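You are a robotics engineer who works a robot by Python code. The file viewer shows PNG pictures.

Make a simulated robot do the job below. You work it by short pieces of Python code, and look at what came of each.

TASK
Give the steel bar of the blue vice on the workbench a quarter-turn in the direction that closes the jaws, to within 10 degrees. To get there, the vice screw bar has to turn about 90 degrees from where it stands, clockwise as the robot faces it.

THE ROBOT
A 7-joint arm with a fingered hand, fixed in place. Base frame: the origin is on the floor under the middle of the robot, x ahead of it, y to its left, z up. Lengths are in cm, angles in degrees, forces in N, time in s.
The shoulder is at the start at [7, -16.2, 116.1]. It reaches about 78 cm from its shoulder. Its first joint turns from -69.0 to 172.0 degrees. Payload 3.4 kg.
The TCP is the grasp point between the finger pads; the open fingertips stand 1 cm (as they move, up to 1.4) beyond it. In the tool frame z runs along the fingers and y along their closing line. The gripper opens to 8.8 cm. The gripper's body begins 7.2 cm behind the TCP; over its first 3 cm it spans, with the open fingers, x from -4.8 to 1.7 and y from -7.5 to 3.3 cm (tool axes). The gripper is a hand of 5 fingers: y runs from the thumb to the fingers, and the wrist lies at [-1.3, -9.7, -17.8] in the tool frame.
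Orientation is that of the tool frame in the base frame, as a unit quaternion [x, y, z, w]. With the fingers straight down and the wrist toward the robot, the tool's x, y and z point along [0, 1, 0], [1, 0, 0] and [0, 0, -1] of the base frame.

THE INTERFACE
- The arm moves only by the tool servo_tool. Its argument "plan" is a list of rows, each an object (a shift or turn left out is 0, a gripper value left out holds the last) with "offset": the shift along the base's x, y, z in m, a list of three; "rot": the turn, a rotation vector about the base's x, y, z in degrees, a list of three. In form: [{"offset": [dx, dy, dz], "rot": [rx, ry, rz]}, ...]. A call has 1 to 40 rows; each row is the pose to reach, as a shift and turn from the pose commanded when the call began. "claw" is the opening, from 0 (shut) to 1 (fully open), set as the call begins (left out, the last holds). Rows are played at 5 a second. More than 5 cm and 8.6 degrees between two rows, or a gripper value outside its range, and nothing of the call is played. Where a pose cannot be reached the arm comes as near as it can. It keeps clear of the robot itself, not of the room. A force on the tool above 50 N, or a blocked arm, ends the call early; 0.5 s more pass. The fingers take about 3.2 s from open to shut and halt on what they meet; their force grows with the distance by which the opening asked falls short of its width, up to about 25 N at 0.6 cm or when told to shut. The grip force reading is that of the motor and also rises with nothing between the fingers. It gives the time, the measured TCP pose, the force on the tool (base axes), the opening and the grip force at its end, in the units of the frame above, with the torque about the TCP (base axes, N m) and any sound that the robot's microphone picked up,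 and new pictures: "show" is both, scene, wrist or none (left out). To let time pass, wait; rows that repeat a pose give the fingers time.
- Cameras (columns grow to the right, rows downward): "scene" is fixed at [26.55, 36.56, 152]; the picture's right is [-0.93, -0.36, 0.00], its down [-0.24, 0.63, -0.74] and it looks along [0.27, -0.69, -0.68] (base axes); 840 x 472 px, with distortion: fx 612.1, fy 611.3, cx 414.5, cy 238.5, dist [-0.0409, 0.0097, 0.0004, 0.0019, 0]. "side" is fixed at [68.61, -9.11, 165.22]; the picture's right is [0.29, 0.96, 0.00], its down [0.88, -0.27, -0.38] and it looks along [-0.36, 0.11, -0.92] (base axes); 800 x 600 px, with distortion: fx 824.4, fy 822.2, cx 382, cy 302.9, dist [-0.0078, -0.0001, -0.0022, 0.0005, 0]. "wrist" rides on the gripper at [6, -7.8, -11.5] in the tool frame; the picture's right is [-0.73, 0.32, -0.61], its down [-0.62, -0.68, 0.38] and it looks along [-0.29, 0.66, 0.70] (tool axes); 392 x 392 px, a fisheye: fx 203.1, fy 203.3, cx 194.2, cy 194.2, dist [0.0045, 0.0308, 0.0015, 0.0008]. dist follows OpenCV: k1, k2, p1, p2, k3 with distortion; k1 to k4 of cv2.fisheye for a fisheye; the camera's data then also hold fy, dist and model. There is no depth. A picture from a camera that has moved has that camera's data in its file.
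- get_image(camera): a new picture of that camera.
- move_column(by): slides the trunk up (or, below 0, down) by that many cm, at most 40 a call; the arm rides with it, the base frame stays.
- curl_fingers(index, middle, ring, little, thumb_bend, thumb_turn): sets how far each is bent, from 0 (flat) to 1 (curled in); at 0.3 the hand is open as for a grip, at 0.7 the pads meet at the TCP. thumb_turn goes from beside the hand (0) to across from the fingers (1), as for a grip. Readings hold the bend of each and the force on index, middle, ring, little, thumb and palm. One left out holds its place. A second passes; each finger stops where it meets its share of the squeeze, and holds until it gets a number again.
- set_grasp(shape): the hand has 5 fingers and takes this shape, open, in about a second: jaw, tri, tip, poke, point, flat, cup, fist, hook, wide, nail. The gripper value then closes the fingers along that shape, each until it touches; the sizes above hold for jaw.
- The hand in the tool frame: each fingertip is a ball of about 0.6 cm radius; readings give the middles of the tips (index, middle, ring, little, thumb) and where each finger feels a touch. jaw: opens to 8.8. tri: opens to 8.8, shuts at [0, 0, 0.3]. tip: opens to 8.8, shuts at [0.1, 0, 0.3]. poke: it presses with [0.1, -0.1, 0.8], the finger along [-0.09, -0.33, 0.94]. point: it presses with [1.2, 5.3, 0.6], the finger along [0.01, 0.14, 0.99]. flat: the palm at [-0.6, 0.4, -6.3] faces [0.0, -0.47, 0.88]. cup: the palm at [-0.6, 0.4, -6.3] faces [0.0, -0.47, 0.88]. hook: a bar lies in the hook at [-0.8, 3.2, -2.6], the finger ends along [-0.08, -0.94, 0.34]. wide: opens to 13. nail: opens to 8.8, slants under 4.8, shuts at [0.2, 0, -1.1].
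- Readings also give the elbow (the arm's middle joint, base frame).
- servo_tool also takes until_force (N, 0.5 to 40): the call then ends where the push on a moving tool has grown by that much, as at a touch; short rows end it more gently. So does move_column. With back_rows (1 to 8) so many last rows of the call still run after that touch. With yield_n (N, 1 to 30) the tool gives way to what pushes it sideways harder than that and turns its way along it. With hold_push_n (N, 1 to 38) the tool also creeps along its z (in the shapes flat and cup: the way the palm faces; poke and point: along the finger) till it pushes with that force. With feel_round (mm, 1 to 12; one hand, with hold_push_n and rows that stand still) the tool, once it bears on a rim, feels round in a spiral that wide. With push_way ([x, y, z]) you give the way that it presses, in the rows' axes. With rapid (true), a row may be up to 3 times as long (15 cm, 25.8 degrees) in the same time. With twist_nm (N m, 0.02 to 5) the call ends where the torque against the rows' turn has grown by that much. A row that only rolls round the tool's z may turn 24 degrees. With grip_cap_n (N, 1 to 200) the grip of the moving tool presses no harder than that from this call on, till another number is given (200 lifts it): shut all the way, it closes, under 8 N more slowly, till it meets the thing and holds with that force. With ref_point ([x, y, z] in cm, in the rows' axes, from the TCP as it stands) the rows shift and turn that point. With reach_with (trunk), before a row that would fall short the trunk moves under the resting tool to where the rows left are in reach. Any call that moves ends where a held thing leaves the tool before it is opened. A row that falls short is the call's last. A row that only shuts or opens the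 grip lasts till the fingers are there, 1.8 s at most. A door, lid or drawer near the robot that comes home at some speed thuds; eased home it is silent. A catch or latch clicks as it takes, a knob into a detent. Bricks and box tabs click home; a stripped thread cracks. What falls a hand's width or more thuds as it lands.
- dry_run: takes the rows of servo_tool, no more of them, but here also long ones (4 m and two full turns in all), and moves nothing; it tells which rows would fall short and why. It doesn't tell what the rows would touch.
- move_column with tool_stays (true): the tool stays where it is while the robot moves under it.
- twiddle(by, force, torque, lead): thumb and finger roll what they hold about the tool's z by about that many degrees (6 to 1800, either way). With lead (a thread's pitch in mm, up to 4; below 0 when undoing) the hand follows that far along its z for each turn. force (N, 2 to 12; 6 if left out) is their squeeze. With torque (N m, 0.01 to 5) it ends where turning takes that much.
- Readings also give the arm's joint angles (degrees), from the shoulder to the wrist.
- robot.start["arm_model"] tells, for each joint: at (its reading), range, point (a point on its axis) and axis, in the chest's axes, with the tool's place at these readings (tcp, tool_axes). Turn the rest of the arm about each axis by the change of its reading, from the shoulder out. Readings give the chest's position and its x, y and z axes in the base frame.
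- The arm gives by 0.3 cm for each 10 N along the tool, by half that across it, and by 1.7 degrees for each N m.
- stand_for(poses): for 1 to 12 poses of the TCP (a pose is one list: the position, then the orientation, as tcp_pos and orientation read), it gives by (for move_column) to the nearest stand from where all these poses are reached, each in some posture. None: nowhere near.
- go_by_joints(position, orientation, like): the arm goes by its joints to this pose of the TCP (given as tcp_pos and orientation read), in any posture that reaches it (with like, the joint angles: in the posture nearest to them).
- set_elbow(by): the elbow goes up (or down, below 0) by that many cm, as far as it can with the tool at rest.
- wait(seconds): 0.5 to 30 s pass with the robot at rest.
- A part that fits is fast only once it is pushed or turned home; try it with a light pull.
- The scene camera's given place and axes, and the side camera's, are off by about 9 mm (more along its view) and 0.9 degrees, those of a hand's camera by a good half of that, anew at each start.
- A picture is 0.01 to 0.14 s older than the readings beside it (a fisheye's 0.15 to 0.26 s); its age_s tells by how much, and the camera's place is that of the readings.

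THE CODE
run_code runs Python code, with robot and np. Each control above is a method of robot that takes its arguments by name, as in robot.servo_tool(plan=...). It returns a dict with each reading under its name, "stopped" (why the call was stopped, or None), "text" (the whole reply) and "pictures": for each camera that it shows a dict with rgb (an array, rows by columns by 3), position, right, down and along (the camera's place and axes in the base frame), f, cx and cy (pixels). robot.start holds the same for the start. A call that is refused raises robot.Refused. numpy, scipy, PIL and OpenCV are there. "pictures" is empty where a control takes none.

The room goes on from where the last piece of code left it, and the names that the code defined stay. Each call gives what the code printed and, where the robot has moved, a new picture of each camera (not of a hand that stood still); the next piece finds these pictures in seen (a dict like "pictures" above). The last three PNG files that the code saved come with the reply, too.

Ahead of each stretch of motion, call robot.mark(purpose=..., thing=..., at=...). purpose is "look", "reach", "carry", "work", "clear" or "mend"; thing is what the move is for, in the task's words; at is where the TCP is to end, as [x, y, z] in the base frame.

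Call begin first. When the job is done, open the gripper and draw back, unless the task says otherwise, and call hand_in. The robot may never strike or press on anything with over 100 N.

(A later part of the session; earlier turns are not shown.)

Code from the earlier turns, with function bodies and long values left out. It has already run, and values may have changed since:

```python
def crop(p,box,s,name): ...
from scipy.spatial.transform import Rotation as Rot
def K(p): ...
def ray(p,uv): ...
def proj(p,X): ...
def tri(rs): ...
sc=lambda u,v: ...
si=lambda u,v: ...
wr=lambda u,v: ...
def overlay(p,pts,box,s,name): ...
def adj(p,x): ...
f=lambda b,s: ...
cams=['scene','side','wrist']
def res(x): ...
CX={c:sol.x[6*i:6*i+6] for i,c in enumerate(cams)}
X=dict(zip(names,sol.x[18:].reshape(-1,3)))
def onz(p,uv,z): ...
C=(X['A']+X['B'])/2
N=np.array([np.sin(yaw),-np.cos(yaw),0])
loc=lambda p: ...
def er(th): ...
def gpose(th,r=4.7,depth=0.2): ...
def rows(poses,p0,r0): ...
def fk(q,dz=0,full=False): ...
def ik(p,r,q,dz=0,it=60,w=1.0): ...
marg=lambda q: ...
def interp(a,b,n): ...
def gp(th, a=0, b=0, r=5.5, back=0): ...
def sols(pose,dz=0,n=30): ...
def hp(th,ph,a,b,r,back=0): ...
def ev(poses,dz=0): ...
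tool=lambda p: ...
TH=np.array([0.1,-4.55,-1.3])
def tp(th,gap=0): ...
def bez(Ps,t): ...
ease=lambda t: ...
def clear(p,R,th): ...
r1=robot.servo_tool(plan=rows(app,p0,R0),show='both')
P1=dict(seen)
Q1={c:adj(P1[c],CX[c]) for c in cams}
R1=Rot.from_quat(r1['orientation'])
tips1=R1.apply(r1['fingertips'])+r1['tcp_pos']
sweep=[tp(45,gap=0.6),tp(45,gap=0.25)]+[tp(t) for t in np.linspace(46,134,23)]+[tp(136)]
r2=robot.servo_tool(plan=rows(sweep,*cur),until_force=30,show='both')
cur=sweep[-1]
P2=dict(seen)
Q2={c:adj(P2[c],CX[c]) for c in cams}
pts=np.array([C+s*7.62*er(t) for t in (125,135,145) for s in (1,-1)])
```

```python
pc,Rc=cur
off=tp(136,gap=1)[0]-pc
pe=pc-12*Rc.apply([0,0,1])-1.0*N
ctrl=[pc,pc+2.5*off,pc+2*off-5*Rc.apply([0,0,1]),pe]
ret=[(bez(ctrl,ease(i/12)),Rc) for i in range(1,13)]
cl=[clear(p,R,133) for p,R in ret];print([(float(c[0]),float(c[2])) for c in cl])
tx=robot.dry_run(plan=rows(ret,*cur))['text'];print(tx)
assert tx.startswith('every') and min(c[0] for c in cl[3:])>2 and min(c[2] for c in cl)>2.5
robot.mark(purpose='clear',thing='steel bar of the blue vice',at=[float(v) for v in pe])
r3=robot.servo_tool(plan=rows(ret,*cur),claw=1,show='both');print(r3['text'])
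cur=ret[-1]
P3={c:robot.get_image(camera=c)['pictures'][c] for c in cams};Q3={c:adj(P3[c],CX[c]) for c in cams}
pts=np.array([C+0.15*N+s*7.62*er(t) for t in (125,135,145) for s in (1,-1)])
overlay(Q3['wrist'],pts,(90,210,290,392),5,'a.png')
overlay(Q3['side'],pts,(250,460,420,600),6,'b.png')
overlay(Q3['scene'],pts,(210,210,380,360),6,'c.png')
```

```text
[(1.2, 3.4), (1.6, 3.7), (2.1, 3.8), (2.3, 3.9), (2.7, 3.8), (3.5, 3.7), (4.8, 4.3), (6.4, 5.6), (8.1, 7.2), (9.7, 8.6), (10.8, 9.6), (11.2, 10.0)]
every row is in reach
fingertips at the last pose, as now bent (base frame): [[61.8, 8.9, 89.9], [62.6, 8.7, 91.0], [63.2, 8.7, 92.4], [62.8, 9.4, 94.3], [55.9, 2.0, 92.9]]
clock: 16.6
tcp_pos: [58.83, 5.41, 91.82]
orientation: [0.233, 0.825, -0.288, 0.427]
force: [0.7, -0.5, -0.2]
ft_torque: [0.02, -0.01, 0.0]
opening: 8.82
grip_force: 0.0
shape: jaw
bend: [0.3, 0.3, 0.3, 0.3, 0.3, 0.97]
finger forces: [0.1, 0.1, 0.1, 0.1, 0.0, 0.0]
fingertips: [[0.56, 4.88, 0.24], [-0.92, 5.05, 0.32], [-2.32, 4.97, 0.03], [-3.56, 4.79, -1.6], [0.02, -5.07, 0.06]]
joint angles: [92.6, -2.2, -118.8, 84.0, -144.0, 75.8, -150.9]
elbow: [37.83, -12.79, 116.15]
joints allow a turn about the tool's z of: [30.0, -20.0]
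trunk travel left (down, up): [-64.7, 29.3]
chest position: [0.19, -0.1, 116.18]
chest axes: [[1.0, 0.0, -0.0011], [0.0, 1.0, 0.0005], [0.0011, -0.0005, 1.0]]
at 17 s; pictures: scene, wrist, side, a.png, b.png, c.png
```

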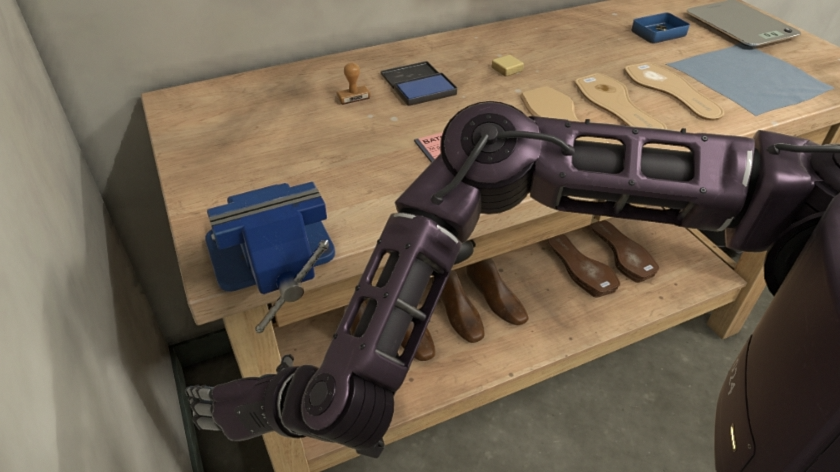

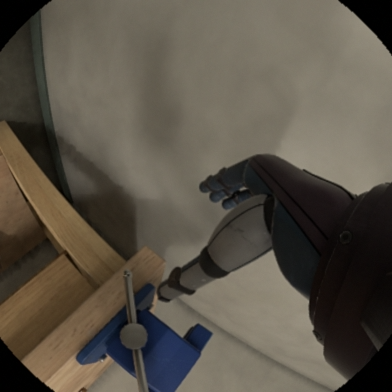

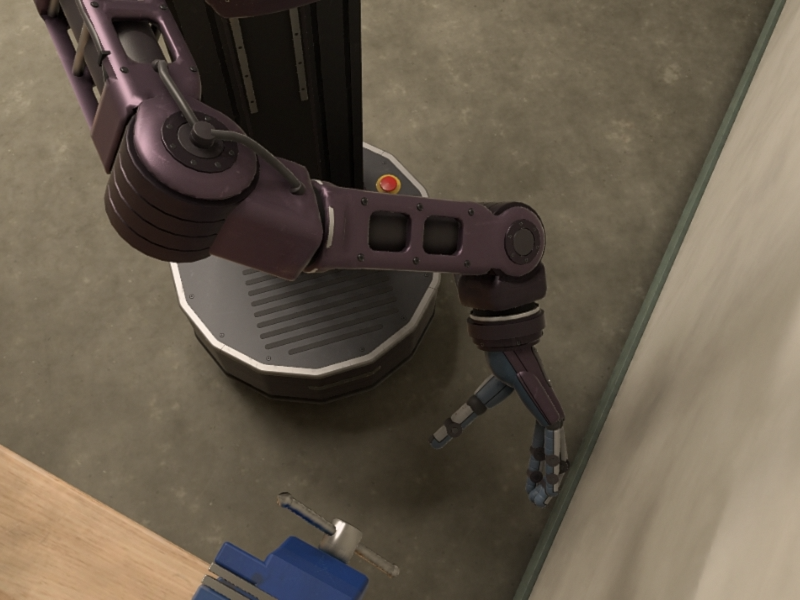

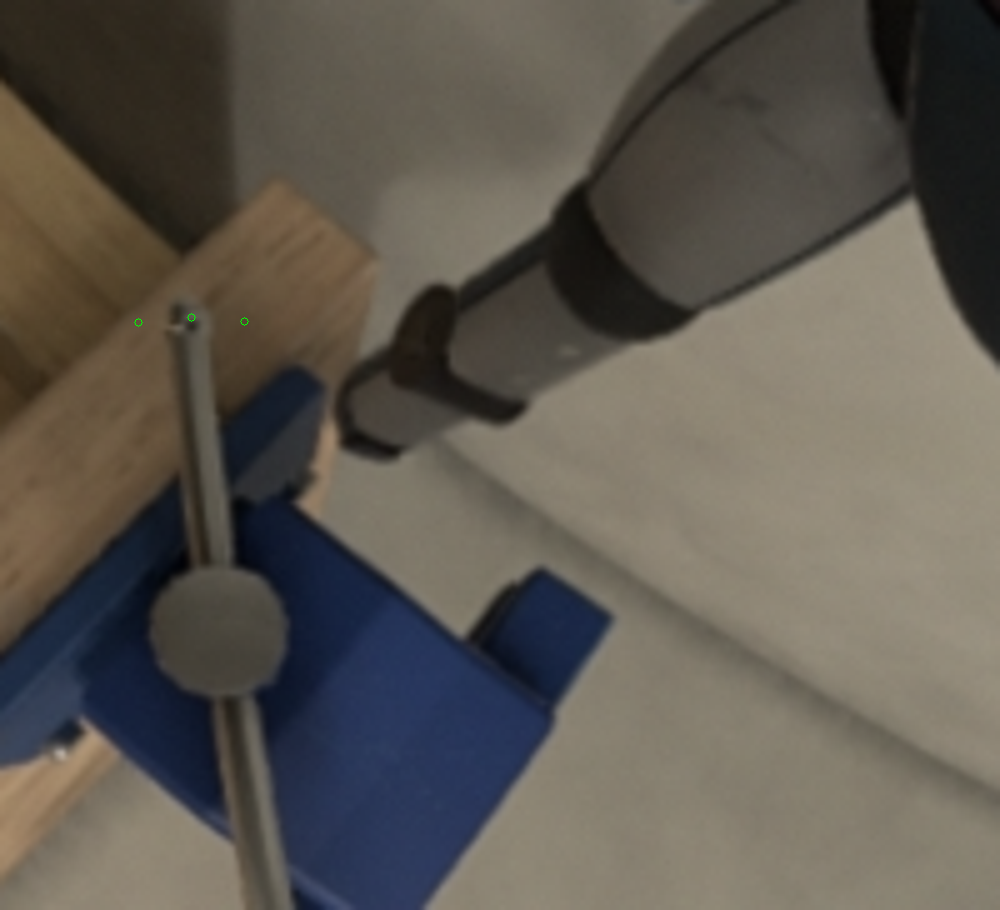

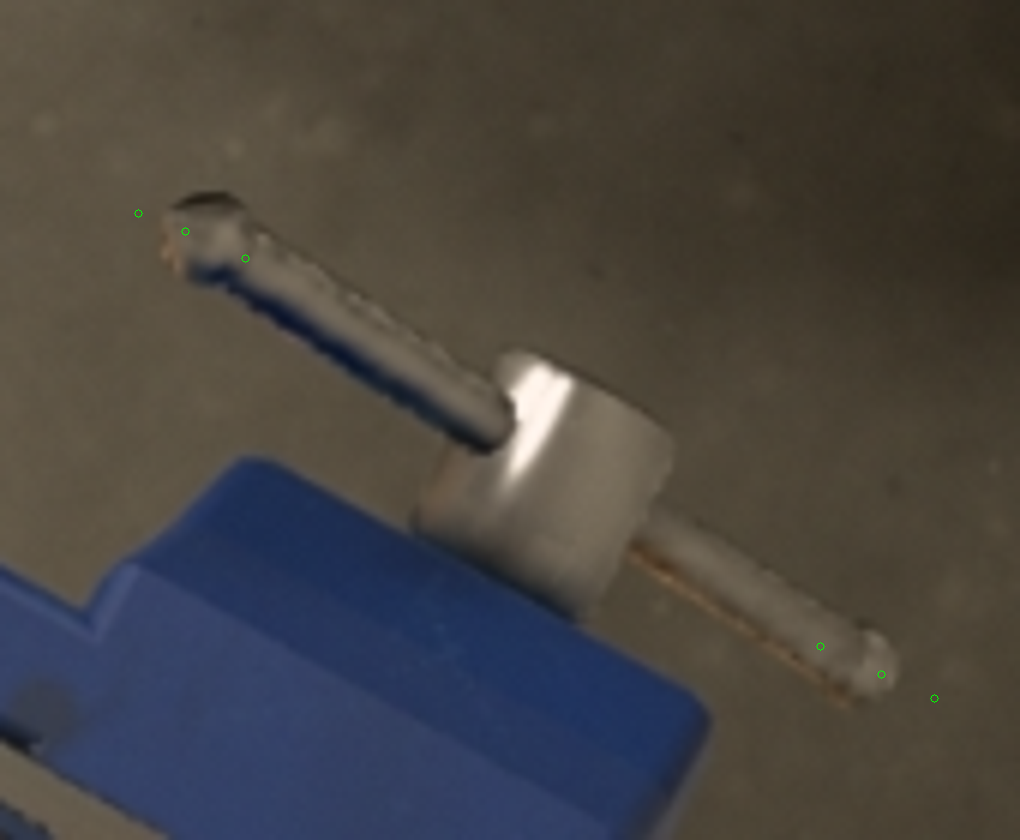

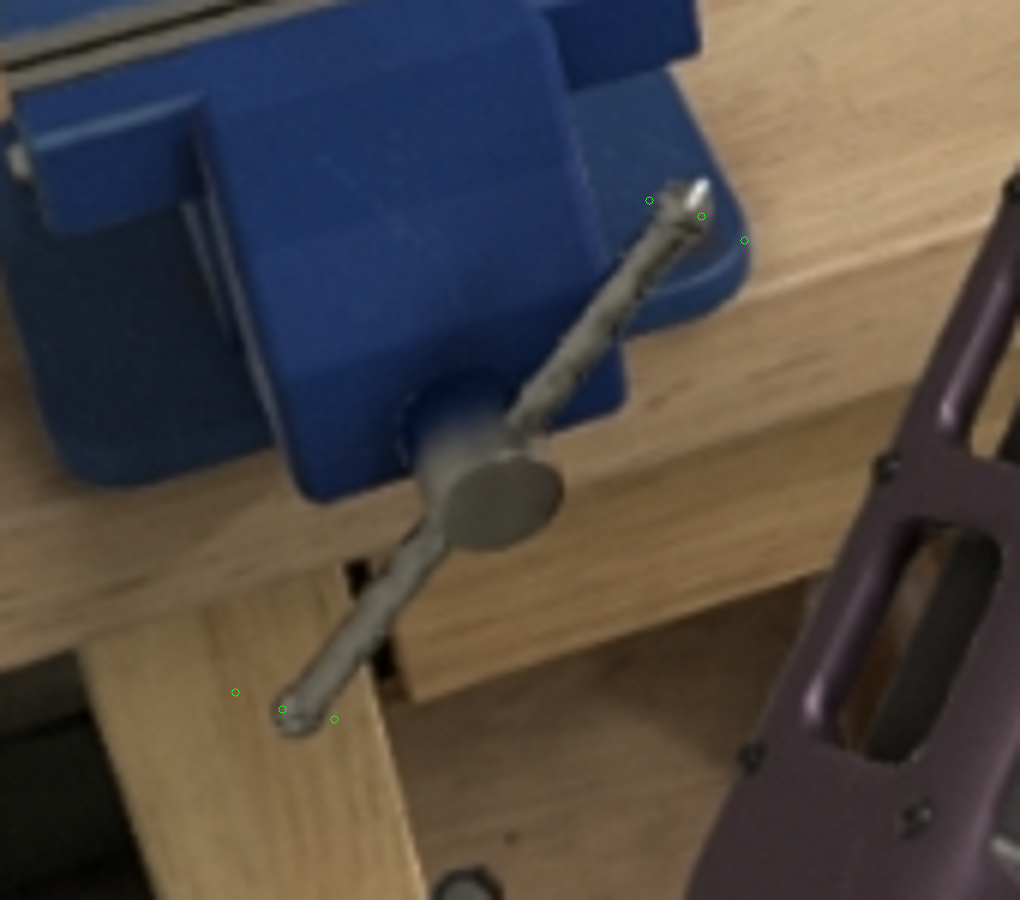

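Request:
hand_in()

```text
Handed in.
```

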